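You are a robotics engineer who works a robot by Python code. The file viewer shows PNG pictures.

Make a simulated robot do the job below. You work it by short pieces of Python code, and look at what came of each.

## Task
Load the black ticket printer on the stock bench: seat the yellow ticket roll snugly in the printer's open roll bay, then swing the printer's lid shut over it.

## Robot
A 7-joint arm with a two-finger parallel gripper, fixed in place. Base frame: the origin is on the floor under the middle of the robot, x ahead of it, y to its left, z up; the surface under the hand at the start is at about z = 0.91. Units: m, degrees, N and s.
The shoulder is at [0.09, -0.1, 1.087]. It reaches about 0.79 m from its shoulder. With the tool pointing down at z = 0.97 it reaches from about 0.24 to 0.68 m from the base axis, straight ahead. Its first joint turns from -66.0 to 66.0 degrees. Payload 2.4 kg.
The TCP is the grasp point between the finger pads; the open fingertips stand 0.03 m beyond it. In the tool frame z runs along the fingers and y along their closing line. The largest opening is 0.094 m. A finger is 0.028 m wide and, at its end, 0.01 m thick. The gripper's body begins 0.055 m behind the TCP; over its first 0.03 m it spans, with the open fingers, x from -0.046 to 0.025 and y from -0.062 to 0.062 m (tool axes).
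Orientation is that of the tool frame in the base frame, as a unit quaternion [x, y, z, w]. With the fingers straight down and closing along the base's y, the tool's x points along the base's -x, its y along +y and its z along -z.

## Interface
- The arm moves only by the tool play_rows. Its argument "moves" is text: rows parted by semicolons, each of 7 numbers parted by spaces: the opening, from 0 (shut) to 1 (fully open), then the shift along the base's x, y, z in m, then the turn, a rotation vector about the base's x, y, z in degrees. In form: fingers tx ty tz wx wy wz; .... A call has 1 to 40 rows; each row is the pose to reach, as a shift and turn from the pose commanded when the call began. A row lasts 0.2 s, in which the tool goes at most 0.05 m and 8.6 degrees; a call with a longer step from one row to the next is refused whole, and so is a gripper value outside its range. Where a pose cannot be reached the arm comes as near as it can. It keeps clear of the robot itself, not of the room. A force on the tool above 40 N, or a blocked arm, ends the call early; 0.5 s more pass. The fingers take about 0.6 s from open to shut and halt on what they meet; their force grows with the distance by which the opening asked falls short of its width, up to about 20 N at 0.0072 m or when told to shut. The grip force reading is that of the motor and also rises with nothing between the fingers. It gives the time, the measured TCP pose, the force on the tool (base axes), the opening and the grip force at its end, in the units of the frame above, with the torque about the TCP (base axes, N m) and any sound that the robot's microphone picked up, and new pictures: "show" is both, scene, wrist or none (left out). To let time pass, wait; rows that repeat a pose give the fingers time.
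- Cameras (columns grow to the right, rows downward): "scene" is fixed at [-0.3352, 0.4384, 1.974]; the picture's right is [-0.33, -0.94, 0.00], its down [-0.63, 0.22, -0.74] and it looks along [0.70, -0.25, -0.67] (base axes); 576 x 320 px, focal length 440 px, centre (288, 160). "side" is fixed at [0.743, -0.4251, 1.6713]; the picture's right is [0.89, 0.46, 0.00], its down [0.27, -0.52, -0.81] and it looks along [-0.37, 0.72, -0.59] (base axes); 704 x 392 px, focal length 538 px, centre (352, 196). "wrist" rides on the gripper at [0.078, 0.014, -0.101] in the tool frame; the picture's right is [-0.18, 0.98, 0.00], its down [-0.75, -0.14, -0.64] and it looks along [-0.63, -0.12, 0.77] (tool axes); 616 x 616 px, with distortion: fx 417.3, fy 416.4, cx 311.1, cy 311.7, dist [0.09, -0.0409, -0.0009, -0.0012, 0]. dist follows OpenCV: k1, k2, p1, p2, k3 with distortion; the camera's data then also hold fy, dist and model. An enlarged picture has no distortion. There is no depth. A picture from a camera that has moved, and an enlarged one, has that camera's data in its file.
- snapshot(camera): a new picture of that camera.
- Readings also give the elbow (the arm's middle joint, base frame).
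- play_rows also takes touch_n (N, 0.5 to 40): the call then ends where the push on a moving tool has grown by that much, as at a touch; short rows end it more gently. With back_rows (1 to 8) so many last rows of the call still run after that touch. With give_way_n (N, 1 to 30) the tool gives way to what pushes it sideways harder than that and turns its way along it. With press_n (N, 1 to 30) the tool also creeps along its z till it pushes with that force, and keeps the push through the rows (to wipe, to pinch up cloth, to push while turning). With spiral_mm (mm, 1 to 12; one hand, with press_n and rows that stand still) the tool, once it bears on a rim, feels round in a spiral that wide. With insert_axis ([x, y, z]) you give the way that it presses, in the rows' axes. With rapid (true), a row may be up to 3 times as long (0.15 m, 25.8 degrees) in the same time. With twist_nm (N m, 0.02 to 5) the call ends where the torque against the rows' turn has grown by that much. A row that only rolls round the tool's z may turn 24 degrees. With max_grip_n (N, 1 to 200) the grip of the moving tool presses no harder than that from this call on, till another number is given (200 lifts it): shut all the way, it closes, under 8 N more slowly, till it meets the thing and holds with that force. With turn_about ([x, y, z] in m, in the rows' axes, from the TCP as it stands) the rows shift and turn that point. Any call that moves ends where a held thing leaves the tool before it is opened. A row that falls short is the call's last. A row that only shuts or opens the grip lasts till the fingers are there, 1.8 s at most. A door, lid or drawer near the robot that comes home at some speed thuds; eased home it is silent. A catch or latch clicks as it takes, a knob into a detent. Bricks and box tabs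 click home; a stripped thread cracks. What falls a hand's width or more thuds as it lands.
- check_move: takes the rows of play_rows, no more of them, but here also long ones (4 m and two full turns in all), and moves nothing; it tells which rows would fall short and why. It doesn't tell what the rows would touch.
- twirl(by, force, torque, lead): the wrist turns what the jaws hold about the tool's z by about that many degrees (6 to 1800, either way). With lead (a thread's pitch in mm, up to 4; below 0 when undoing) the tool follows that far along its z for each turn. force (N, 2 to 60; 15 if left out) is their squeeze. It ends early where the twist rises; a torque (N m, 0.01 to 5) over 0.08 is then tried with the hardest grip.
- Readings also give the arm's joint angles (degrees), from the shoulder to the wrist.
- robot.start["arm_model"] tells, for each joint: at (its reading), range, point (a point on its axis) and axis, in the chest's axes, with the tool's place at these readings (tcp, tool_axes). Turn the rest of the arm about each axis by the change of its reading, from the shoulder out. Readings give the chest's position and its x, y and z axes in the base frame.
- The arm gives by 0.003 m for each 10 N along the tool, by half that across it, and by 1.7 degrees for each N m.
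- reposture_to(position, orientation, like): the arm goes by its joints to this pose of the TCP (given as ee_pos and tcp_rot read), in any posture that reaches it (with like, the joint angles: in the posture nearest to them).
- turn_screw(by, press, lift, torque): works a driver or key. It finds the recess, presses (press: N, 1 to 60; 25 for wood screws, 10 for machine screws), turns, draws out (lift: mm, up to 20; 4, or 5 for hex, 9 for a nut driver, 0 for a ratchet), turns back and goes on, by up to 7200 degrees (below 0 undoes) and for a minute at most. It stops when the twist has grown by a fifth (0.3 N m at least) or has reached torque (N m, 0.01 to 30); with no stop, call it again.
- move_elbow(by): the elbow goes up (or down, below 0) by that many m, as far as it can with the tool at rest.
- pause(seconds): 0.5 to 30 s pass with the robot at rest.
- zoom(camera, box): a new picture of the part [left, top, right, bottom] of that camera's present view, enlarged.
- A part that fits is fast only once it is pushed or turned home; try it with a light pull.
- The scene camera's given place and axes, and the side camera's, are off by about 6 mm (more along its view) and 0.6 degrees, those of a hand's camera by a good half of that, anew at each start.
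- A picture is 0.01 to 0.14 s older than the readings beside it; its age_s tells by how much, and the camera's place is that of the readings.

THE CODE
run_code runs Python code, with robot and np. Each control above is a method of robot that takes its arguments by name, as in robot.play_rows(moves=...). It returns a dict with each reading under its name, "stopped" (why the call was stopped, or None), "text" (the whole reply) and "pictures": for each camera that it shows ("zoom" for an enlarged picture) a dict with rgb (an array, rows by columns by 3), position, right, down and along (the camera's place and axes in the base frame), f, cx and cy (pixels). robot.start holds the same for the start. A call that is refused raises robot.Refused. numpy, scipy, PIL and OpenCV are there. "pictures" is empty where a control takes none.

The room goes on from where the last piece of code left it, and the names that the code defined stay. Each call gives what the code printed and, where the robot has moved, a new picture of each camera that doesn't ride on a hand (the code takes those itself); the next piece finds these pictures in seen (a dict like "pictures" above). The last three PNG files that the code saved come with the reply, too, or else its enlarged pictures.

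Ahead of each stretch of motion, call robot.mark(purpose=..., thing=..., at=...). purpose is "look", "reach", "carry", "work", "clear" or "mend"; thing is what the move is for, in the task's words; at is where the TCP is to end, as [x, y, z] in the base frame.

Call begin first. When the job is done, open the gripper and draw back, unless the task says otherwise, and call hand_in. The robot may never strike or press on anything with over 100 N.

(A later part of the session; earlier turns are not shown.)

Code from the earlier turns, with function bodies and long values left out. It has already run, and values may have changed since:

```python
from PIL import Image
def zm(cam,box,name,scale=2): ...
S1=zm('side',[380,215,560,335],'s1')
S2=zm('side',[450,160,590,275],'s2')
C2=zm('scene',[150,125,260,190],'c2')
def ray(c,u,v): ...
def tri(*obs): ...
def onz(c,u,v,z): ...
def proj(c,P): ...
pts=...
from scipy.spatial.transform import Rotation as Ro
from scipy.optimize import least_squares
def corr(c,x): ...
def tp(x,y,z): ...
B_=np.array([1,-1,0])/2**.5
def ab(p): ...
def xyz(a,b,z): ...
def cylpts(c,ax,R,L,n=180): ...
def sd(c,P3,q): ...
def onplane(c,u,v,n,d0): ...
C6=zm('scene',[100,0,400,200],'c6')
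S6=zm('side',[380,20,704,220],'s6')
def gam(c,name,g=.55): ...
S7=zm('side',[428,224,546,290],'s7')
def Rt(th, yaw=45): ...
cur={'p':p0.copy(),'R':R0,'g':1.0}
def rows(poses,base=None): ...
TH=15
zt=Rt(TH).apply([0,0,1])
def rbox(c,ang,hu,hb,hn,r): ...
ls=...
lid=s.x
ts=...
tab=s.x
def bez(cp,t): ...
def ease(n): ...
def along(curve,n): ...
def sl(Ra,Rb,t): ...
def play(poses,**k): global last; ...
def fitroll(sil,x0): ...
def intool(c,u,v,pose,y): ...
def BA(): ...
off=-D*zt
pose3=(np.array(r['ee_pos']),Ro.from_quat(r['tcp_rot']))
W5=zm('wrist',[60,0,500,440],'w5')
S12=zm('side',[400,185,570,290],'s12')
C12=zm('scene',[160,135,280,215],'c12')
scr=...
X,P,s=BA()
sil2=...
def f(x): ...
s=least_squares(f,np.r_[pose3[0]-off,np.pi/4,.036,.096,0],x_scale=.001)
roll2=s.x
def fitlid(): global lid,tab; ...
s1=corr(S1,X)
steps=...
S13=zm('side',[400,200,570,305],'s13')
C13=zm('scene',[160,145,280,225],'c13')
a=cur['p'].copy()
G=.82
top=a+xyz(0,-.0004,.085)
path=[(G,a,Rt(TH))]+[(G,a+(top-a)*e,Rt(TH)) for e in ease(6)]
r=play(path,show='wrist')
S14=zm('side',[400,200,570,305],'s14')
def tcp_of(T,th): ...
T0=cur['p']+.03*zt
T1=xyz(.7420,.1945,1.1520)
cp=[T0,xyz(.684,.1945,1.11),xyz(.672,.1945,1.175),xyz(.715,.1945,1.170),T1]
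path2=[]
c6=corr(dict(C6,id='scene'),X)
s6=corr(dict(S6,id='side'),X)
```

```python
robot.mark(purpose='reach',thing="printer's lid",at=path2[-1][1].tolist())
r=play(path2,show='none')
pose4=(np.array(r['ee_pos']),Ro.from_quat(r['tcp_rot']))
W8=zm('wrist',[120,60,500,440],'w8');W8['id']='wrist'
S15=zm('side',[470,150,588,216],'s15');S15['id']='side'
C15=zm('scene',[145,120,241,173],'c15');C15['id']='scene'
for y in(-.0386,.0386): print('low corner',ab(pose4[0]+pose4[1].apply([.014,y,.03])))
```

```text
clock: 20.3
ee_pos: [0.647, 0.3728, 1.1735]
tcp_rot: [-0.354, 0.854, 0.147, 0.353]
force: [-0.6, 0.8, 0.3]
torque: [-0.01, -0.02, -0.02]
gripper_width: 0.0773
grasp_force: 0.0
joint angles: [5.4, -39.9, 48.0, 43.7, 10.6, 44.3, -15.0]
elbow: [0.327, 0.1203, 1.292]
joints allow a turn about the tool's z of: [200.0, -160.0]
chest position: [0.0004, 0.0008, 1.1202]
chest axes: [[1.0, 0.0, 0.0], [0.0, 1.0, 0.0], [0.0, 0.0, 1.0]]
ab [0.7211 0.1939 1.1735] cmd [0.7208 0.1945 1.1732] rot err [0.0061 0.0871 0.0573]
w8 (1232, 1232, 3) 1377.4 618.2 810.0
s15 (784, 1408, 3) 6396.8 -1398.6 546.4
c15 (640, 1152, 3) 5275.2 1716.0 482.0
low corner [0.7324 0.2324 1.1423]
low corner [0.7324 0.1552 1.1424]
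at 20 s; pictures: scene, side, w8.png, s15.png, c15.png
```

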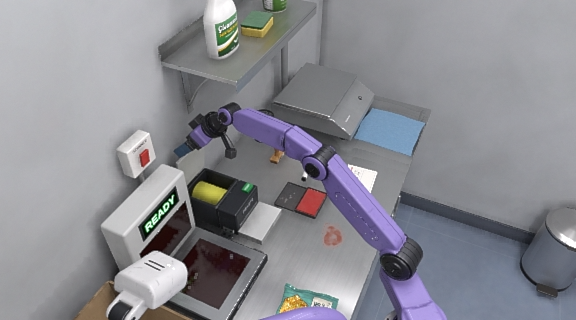

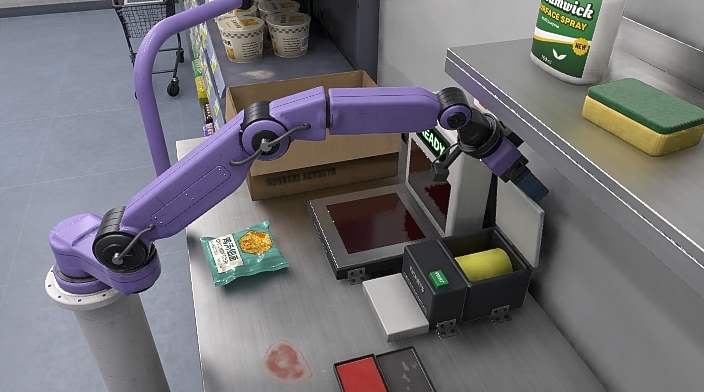

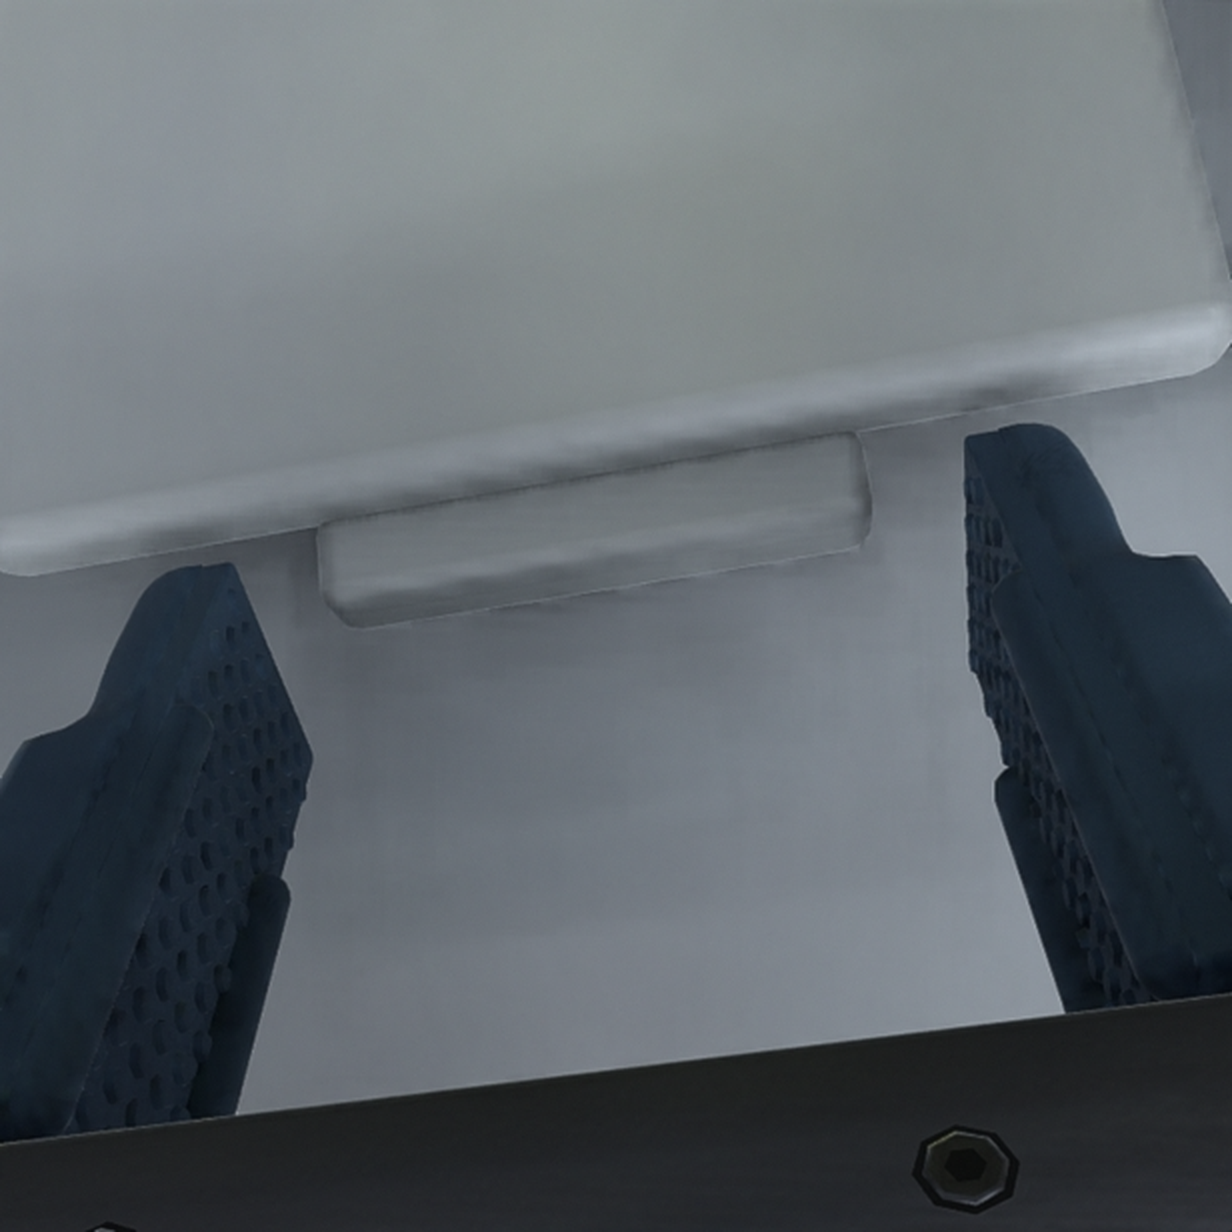

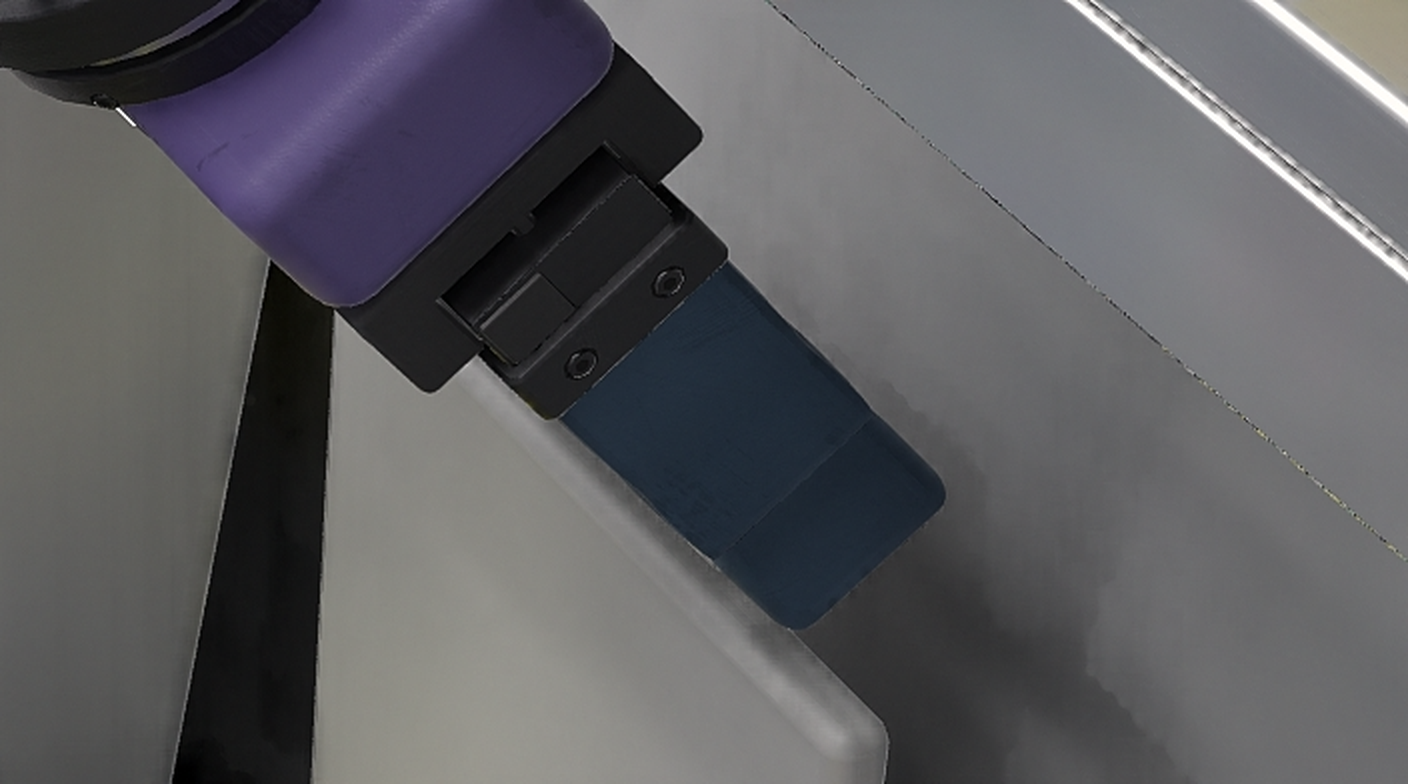

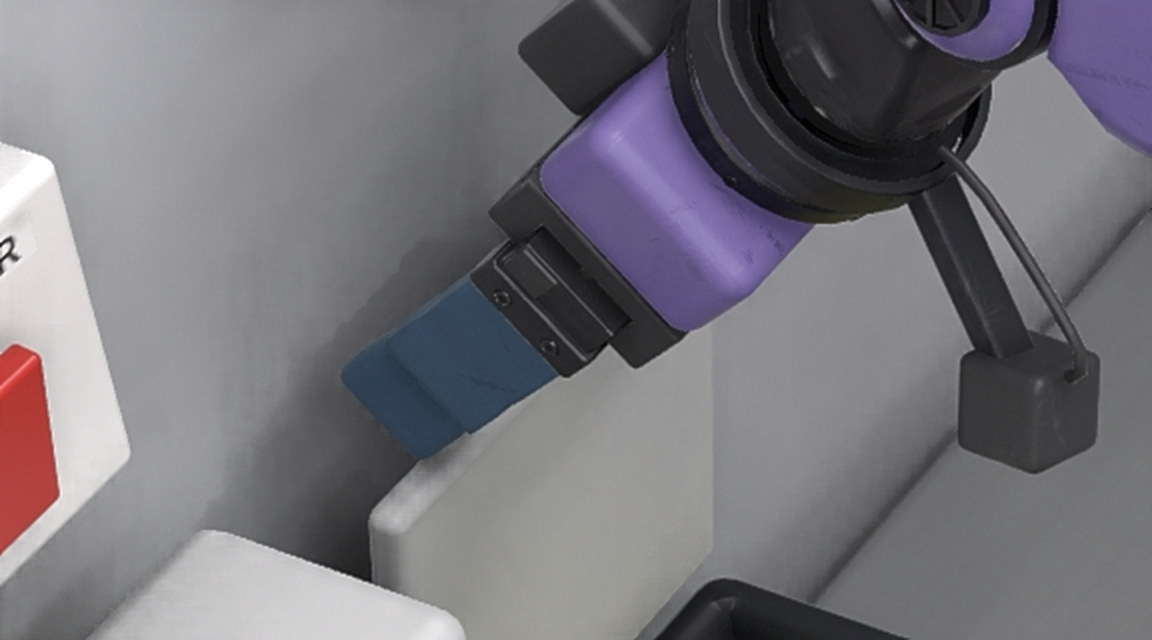

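```python
scr+=[(S15,581,363,pose4,'f',1,-1,.0386),(S15,668,283,pose4,'f',-1,-1,.0386),(C15,502,298,pose4,'f',-1,1,.0386),(C15,549,346,pose4,'f',1,1,.0386)]
X,P,s=BA();print(s.cost,s.fun[-8:].reshape(-1,2).T*.6)
fitlid()
for k in ('bayFL','bayBR','bayFR','btnBL'): print(k,ab(P[k]))
w8=corr(W8,X)
q=proj(w8,rbox(xyz(*tab[:3]),lid[3],*tab[3:]));print('tab in wrist',q.min(0),q.max(0))
print('tab centre in tool',pose4[1].inv().apply(xyz(*tab[:3])-pose4[0]))
assert abs(tab[0]-.7372)<.0012
tgt=cur['p']+xyz(tab[0]-.7372+.0005,0,-.0021)
robot.mark(purpose='reach',thing="printer's lid",at=tgt.tolist())
r=play([(.74,tgt,Rt(45)),(0,tgt,Rt(45))],show='none')
pose5=(np.array(r['ee_pos']),Ro.from_quat(r['tcp_rot']))
print('tab centre in tool',pose5[1].inv().apply(xyz(*tab[:3])-pose5[0]))
W9=zm('wrist',[120,60,500,440],'w9',1)
```

```text
36.2181216100755 [[ 0.0408  0.0609  0.18    0.17  ]
 [-0.0656 -0.3102 -0.0874  0.2372]]
lid [0.7408 0.1939 1.0746 1.4313 0.0657 0.0679 0.0048] 82.00902221273556 tab [0.7371 0.1943 1.1444 0.0059 0.0302 0.0047 0.003 ]
bayFL [0.6292 0.1368 1.0059]
bayBR [0.7369 0.2494 1.0058]
bayFR [0.6295 0.25   1.0058]
btnBL [0.5841 0.2178 1.0123]
tab in wrist [324.4063 423.5293] [886.158  623.6072]
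tab centre in tool [ 0.0093 -0.0004  0.0319]
clock: 21.6
ee_pos: [0.6474, 0.3706, 1.1714]
tcp_rot: [-0.353, 0.852, 0.147, 0.357]
force: [1.1, -2.0, 1.5]
torque: [0.1, -0.07, 0.02]
gripper_width: 0.0598
grasp_force: 19.9
joint angles: [6.0, -40.7, 47.8, 44.7, 10.7, 43.1, -15.2]
elbow: [0.3252, 0.122, 1.2975]
joints allow a turn about the tool's z of: [200.0, -160.0]
chest position: [0.0004, 0.0007, 1.1202]
chest axes: [[1.0, 0.0, 0.0], [0.0, 1.0, 0.0001], [0.0, -0.0001, 1.0]]
ab [0.7198 0.1957 1.1714] cmd [0.7212 0.1945 1.1711] rot err [ 0.2423 -0.3684 -0.0266]
tab centre in tool [0.0072 0.0015 0.0312]
w9 (616, 616, 3) 688.7 309.1 405.0
at 22 s; pictures: scene, side, w9.png
```

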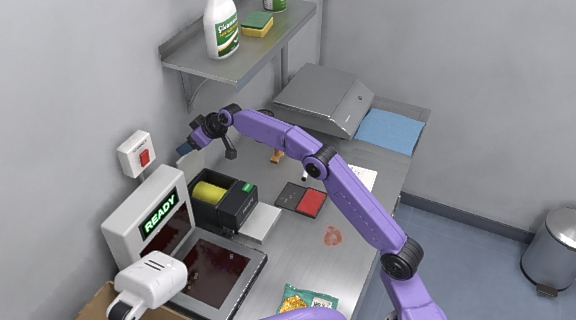

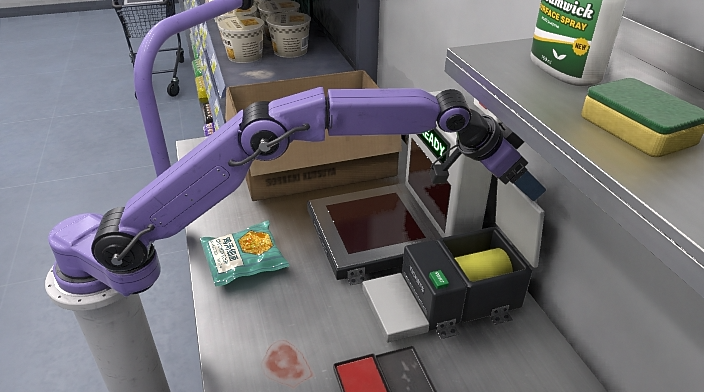

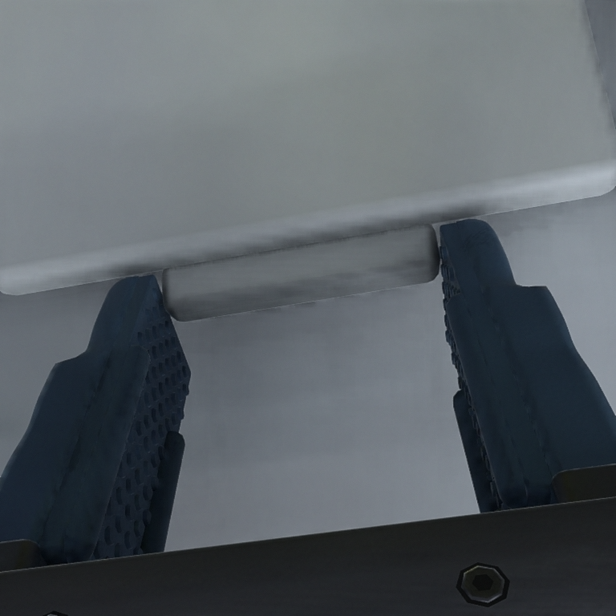

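```python
piv_t=np.array([.007,0,.0285])
piv=pose5[0]+pose5[1].apply(piv_t);pa=ab(piv)
H=np.array([.749,1.010]);rad=np.hypot(pa[0]-H[0],pa[2]-H[1]);ph0=np.arctan2(pa[2]-H[1],H[0]-pa[0])
print(pa,rad,np.degrees(ph0),ab(cur['p']+cur['R'].apply(piv_t)))
def arcpose(deg,th):
    ph=ph0-np.radians(deg);q=xyz(H[0]-(rad-.0003)*np.cos(ph),.1947,H[1]+(rad-.0003)*np.sin(ph));R=Rt(th)
    return (0,q-R.apply(piv_t),R)
path=[arcpose(78*e,45-9*e**1.5) for e in ease(18)]
print(robot.check_move(moves=rows(path))['text'])
robot.mark(purpose='work',thing="printer's lid",at=arcpose(82,36)[1].tolist())
r=play(path,show='none')
W10=zm('wrist',[120,60,500,440],'w10',1)
S16=zm('side',[400,200,570,305],'s16');S16['id']='side';gam(S16,'s16',.7)
C16=zm('scene',[165,150,285,230],'c16');C16['id']='scene';gam(C16,'c16',.7)
```

```text
[0.7352 0.1958 1.1464] 0.1371066533108644 84.23433555095465 [0.7364 0.1945 1.146 ]
every row is in reach
clock: 25.5
ee_pos: [0.561, 0.285, 1.0529]
tcp_rot: [-0.364, 0.879, 0.119, 0.284]
force: [-3.8, -6.7, 2.0]
torque: [-0.08, -0.05, 0.04]
gripper_width: 0.0597
grasp_force: 20.3
joint angles: [24.6, -60.7, 38.0, 84.2, 13.6, 22.7, -19.9]
elbow: [0.2863, 0.062, 1.3355]
joints allow a turn about the tool's z of: [230.0, -160.0]
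chest position: [0.0003, 0.0007, 1.1202]
chest axes: [[1.0, 0.0, 0.0001], [0.0, 1.0, 0.0002], [-0.0001, -0.0002, 1.0]]
ab [0.5982 0.1952 1.0529] cmd [0.6019 0.1947 1.052 ] rot err [0.0065 0.192  0.0352]
w10 (616, 616, 3) 688.7 309.1 405.0
s16 (784, 1408, 3) 4020.8 -289.0 -29.8
c16 (640, 1152, 3) 3516.8 1080.0 80.0
at 26 s; pictures: scene, side, w10.png, s16.png, c16.png
```

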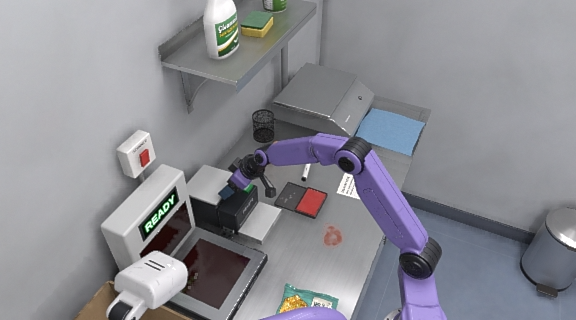

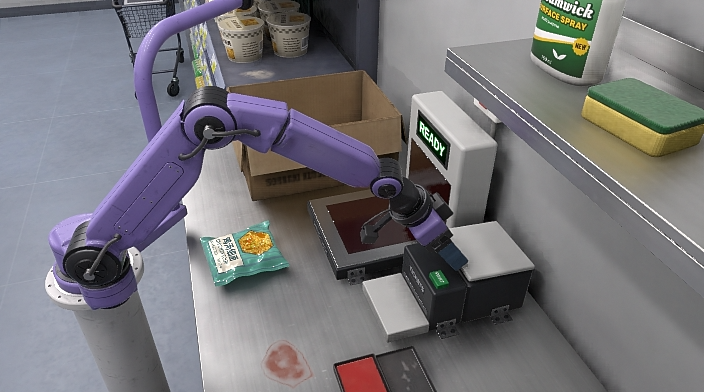

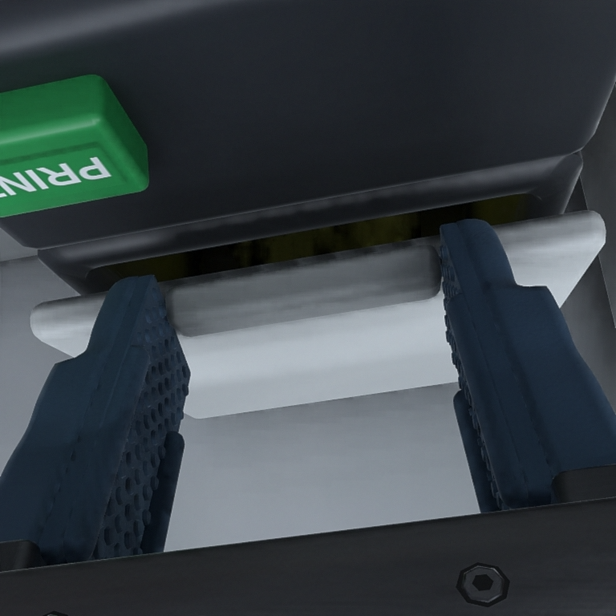

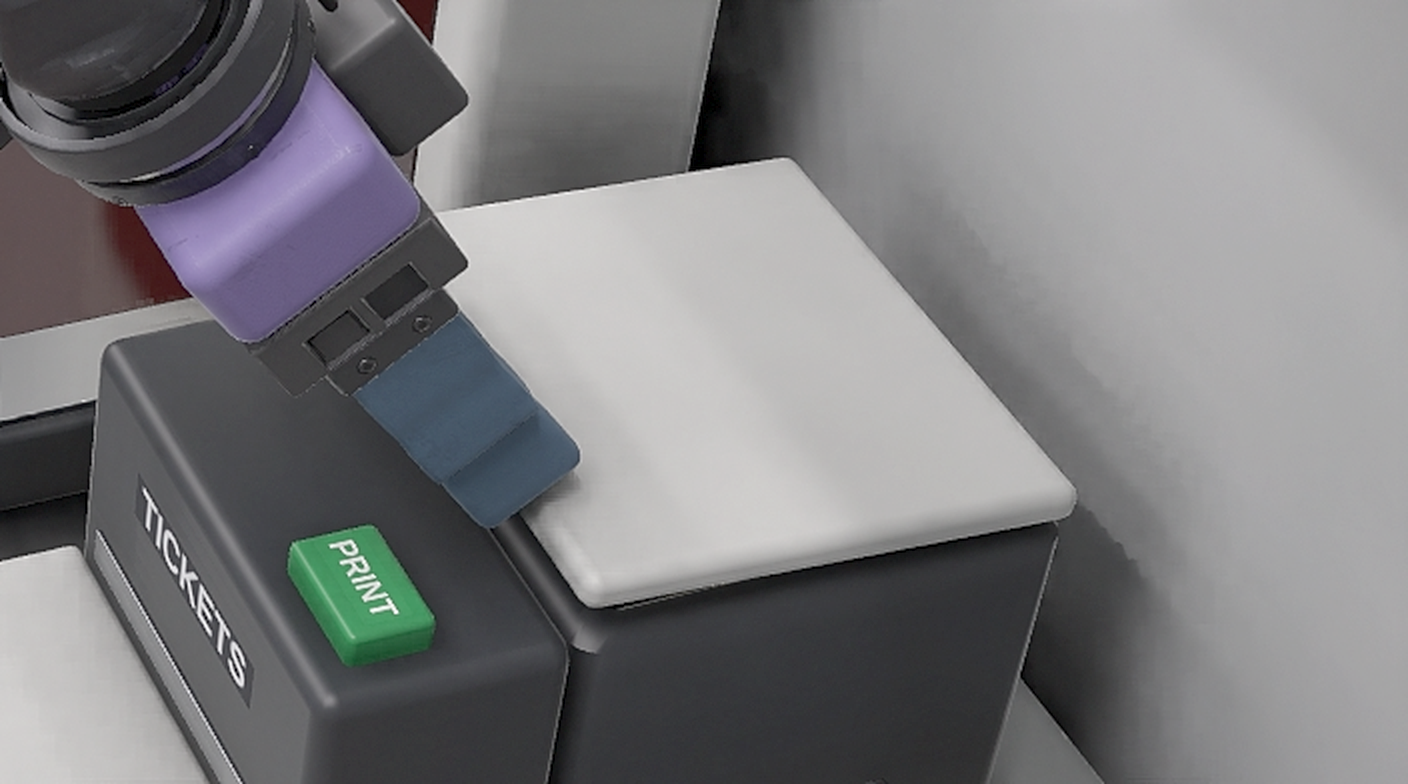

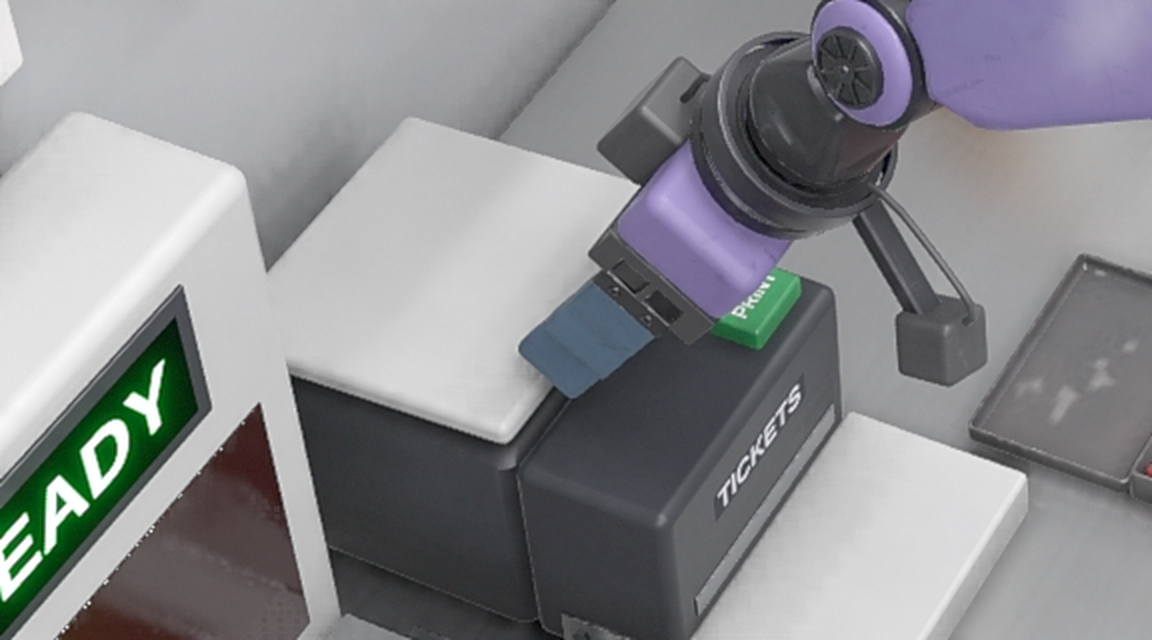

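```python
a=cur['p'].copy()
steps=[(-.002,-.003),(-.0035,-.006),(-.0038,-.008),(-.0039,-.0095)]+[(-.004,-.011-.0012*i) for i in range(7)]
path=[(0,a+xyz(da,0,dz),Rt(36)) for da,dz in steps]
robot.mark(purpose='work',thing="printer's lid",at=(a+xyz(-.004,0,-.011)).tolist())
r=play(path,touch_n=6,show='none')
p=np.array(r['ee_pos']);R=Ro.from_quat(r['tcp_rot']);print('low corner',ab(p+R.apply([.014,0,.03])))
W11=zm('wrist',[120,60,500,440],'w11',2);gam(W11,'w11',.7)
S17=zm('side',[420,230,545,300],'s17');S17['id']='side';gam(S17,'s17',.7)
C17=zm('scene',[170,160,266,215],'c17');C17['id']='scene';gam(C17,'c17',.7)
```

```text
clock: 27.5
ee_pos: [0.5609, 0.2848, 1.0432]
tcp_rot: [-0.364, 0.877, 0.119, 0.29]
force: [1.7, 0.4, 0.9]
torque: [0.23, 0.12, 0.27]
gripper_width: 0.0597
grasp_force: 20.6
joint angles: [25.5, -61.6, 38.7, 85.2, 14.9, 20.5, -21.2]
elbow: [0.2834, 0.0641, 1.3308]
joints allow a turn about the tool's z of: [230.0, -160.0]
chest position: [0.0004, 0.0008, 1.1202]
chest axes: [[1.0, 0.0, 0.0], [0.0, 1.0, 0.0], [0.0, 0.0, 1.0]]
stopped in row 7: the force on the tool changed by as much as was asked; the commanded pose now lies on the row's line, as far along as the tool got
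ab [0.598  0.1952 1.0432] cmd [0.5979 0.1947 1.0338] rot err [ 0.2839 -0.4776  0.0373]
low corner [0.6046 0.1953 1.0108]
w11 (1232, 1232, 3) 1377.4 618.2 810.0
s17 (784, 1408, 3) 6031.2 -757.6 -380.8
c17 (640, 1152, 3) 5115.4 1390.6 0.0
at 27 s; pictures: scene, side, w11.png, s17.png, c17.png
```

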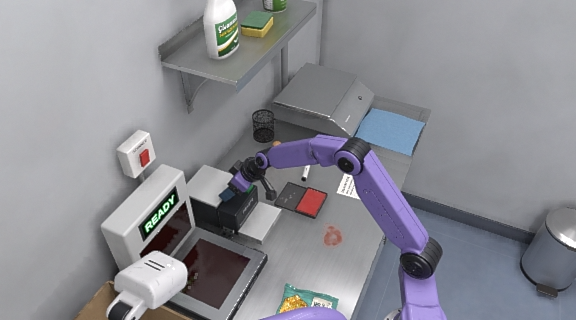

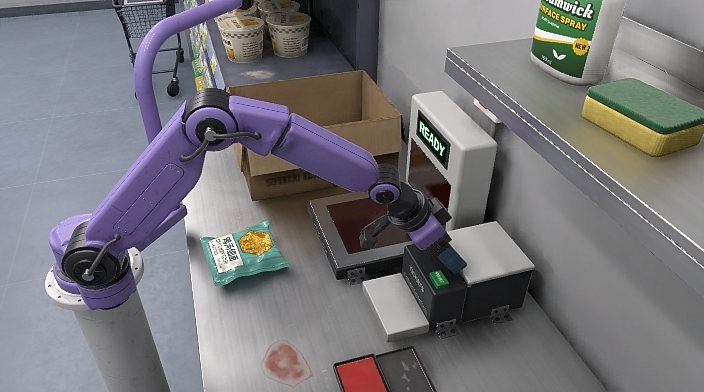

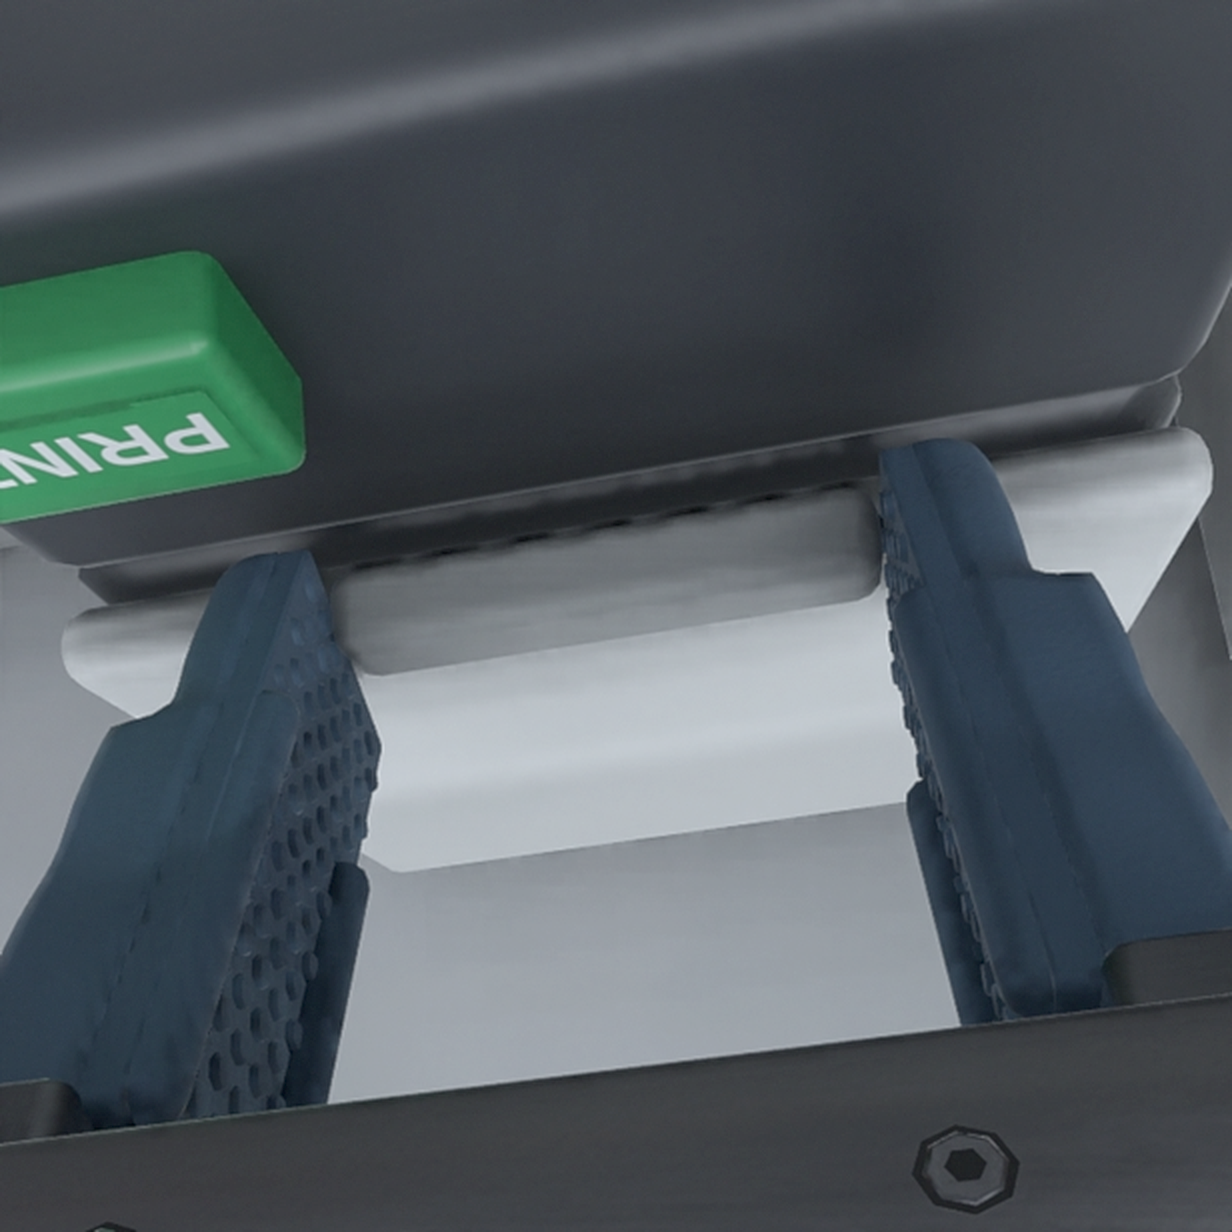

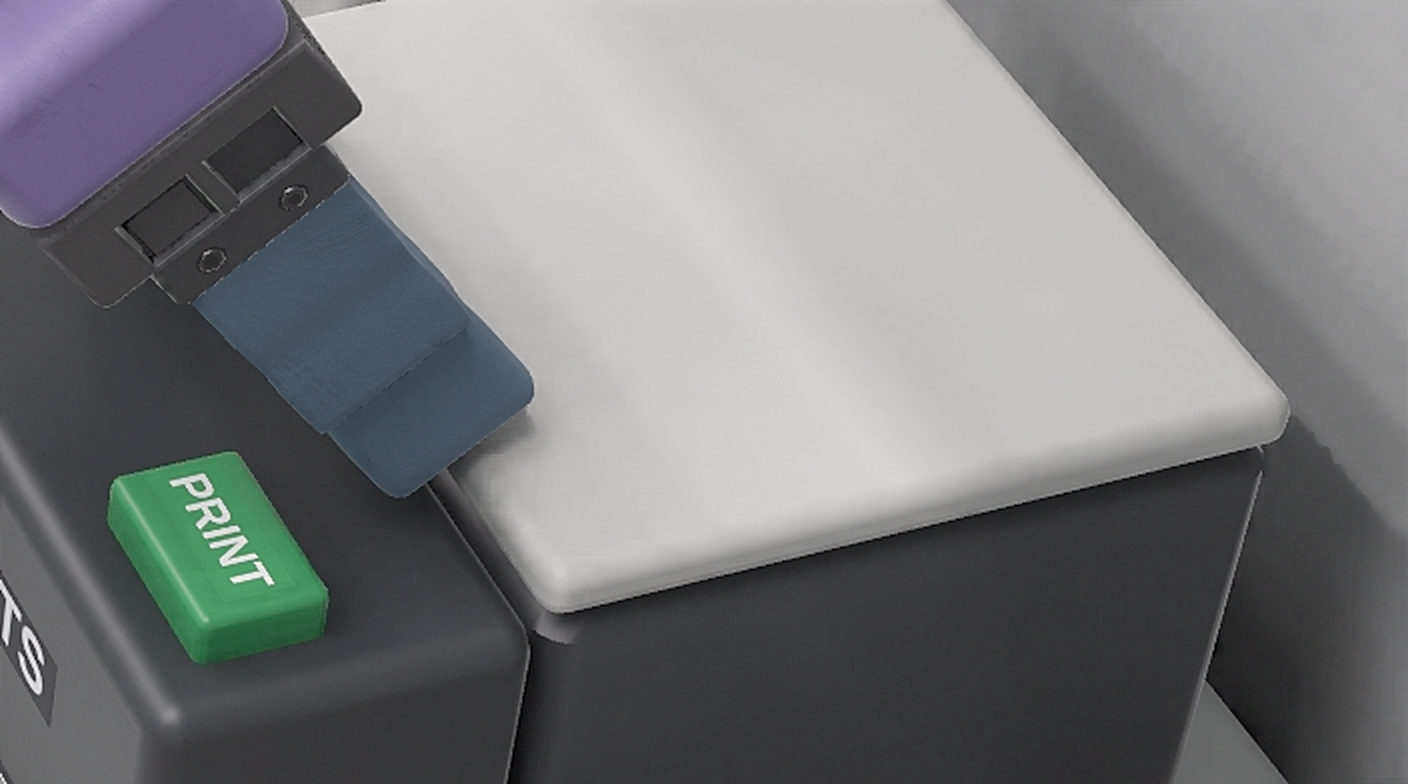

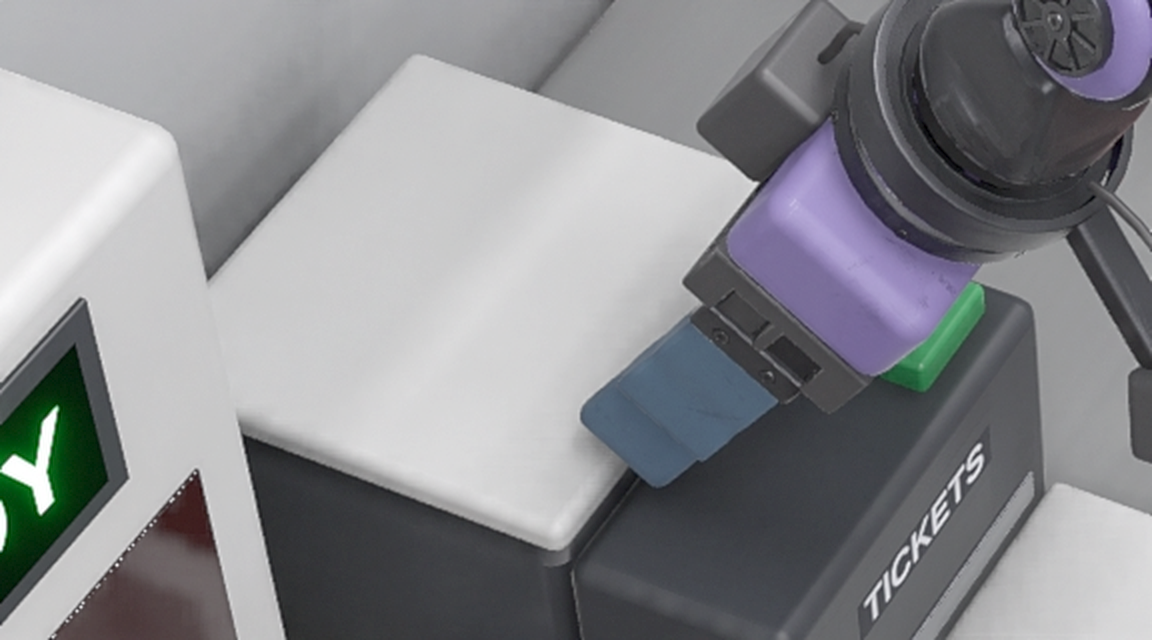

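```python
s17=corr(S17,X)
q=[ab(onplane(s17,u,v,B_,.260)) for u,v in[(578,610),(920,526),(1265,443)]]
print(q,'lid angle',np.degrees(np.arctan2(q[0][2]-q[2][2],q[2][0]-q[0][0])))
s7=corr(S7,X);q=[ab(onplane(s7,u,v,B_,.2515)) for u,v in[(545,684),(1150,538)]]
print(q,'rim angle',np.degrees(np.arctan2(q[0][2]-q[1][2],q[1][0]-q[0][0])))
```

```text
[array([0.6228, 0.26  , 1.0066]), array([0.6819, 0.26  , 1.0069]), array([0.7436, 0.26  , 1.0067])] lid angle -0.05523944987723183
[array([0.6324, 0.2515, 1.0025]), array([0.7335, 0.2515, 1.0025])] rim angle -0.011705825507074769
at 27 s; pictures: none, as the robot has not moved
```

```python
a=cur['p'].copy();Rc=cur['R'];end=a+xyz(-.11,0,.12)
path=[(.78,a,Rc)]+[(min(1,.78+.6*e),p,Rc) for e,p in along(lambda t:bez([a,a+xyz(-.025,0,.07),end],t),8)]
print(robot.check_move(moves=rows(path))['text'])
robot.mark(purpose='clear',thing="printer's lid",at=end.tolist())
r=play(path,show='wrist')
Image.fromarray(r['pictures']['wrist']['rgb']).save('w12.png')
S18=zm('side',[420,230,545,300],'s18');gam(S18,'s18',.7)
C18=zm('scene',[160,150,300,250],'c18')
```

```text
every row is in reach
clock: 30.0
ee_pos: [0.4814, 0.2083, 1.1636]
tcp_rot: [-0.364, 0.879, 0.118, 0.285]
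force: [0.3, 0.8, 0.5]
torque: [0.0, -0.01, 0.02]
gripper_width: 0.0938
grasp_force: 0.1
joint angles: [31.3, -65.8, 11.9, 100.0, 11.3, 33.0, -18.0]
elbow: [0.1859, -0.0221, 1.3983]
joints allow a turn about the tool's z of: [220.0, -160.0]
chest position: [0.0004, 0.0008, 1.1202]
chest axes: [[1.0, 0.0, 0.0], [0.0, 1.0, 0.0], [0.0, 0.0, 1.0]]
ab [0.4877 0.1931 1.1636] cmd [0.488  0.1952 1.1632] rot err [-0.3363  0.5272 -0.0485]
s18 (784, 1408, 3) 6031.2 -757.6 -380.8
c18 (640, 1152, 3) 2813.4 947.2 64.0
at 30 s; pictures: scene, side, w12.png, s18.png, c18.png
```

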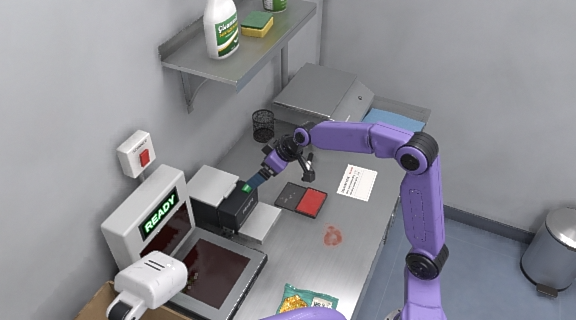

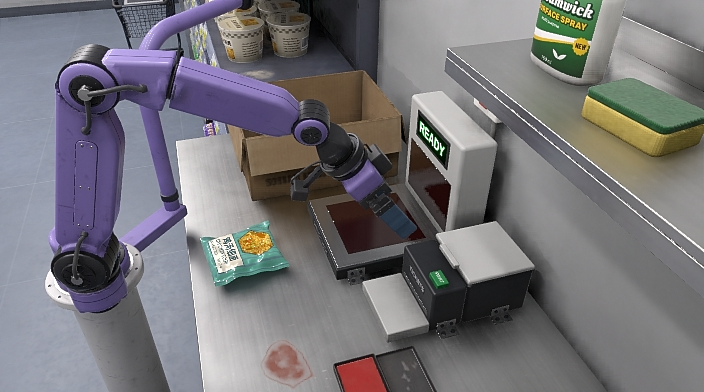

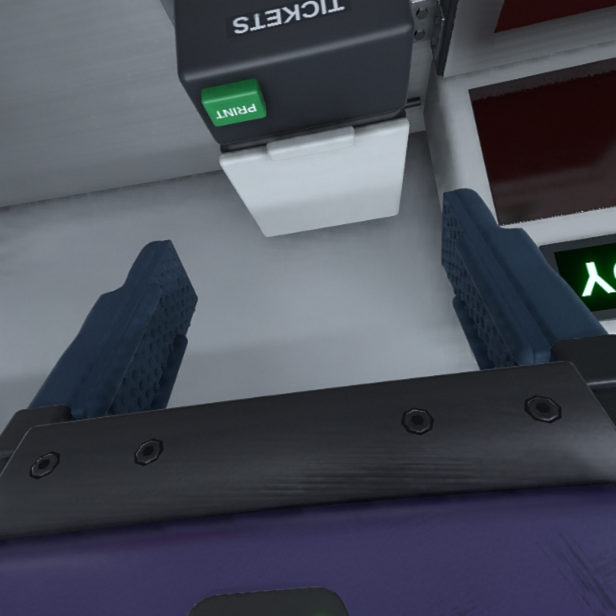

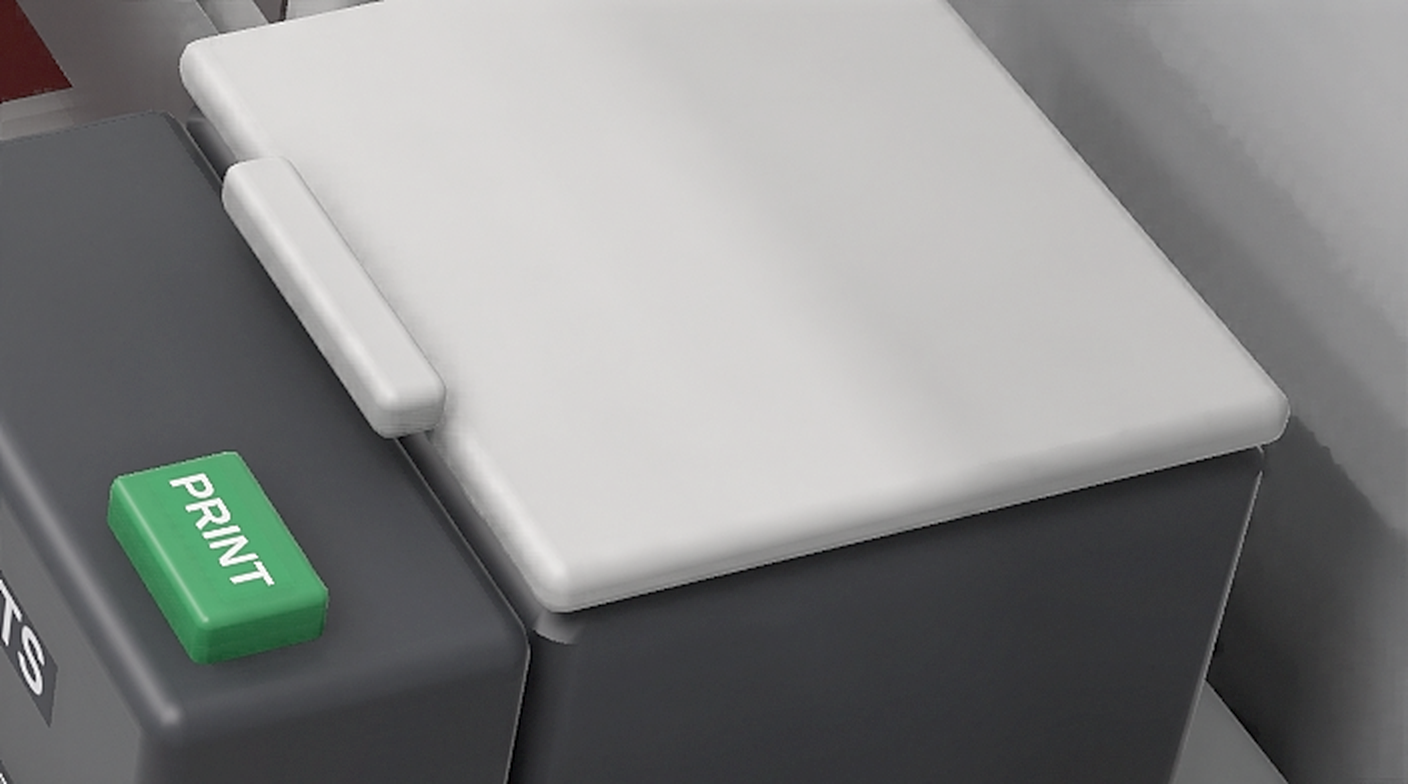

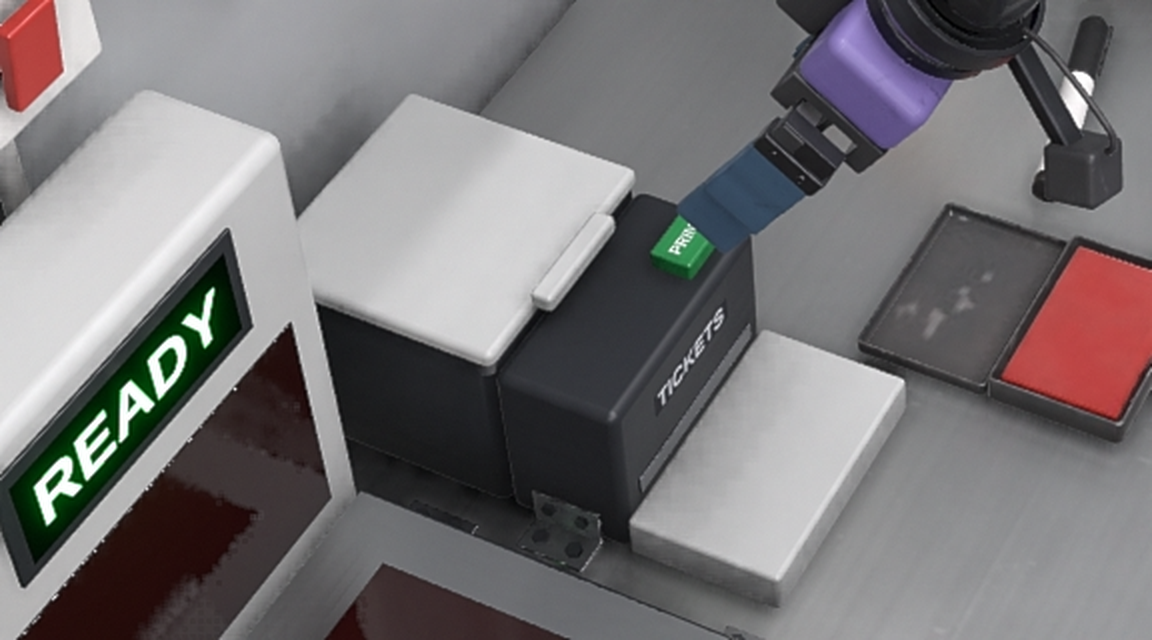

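Request:
hand_in()

```text
Handed in.
```

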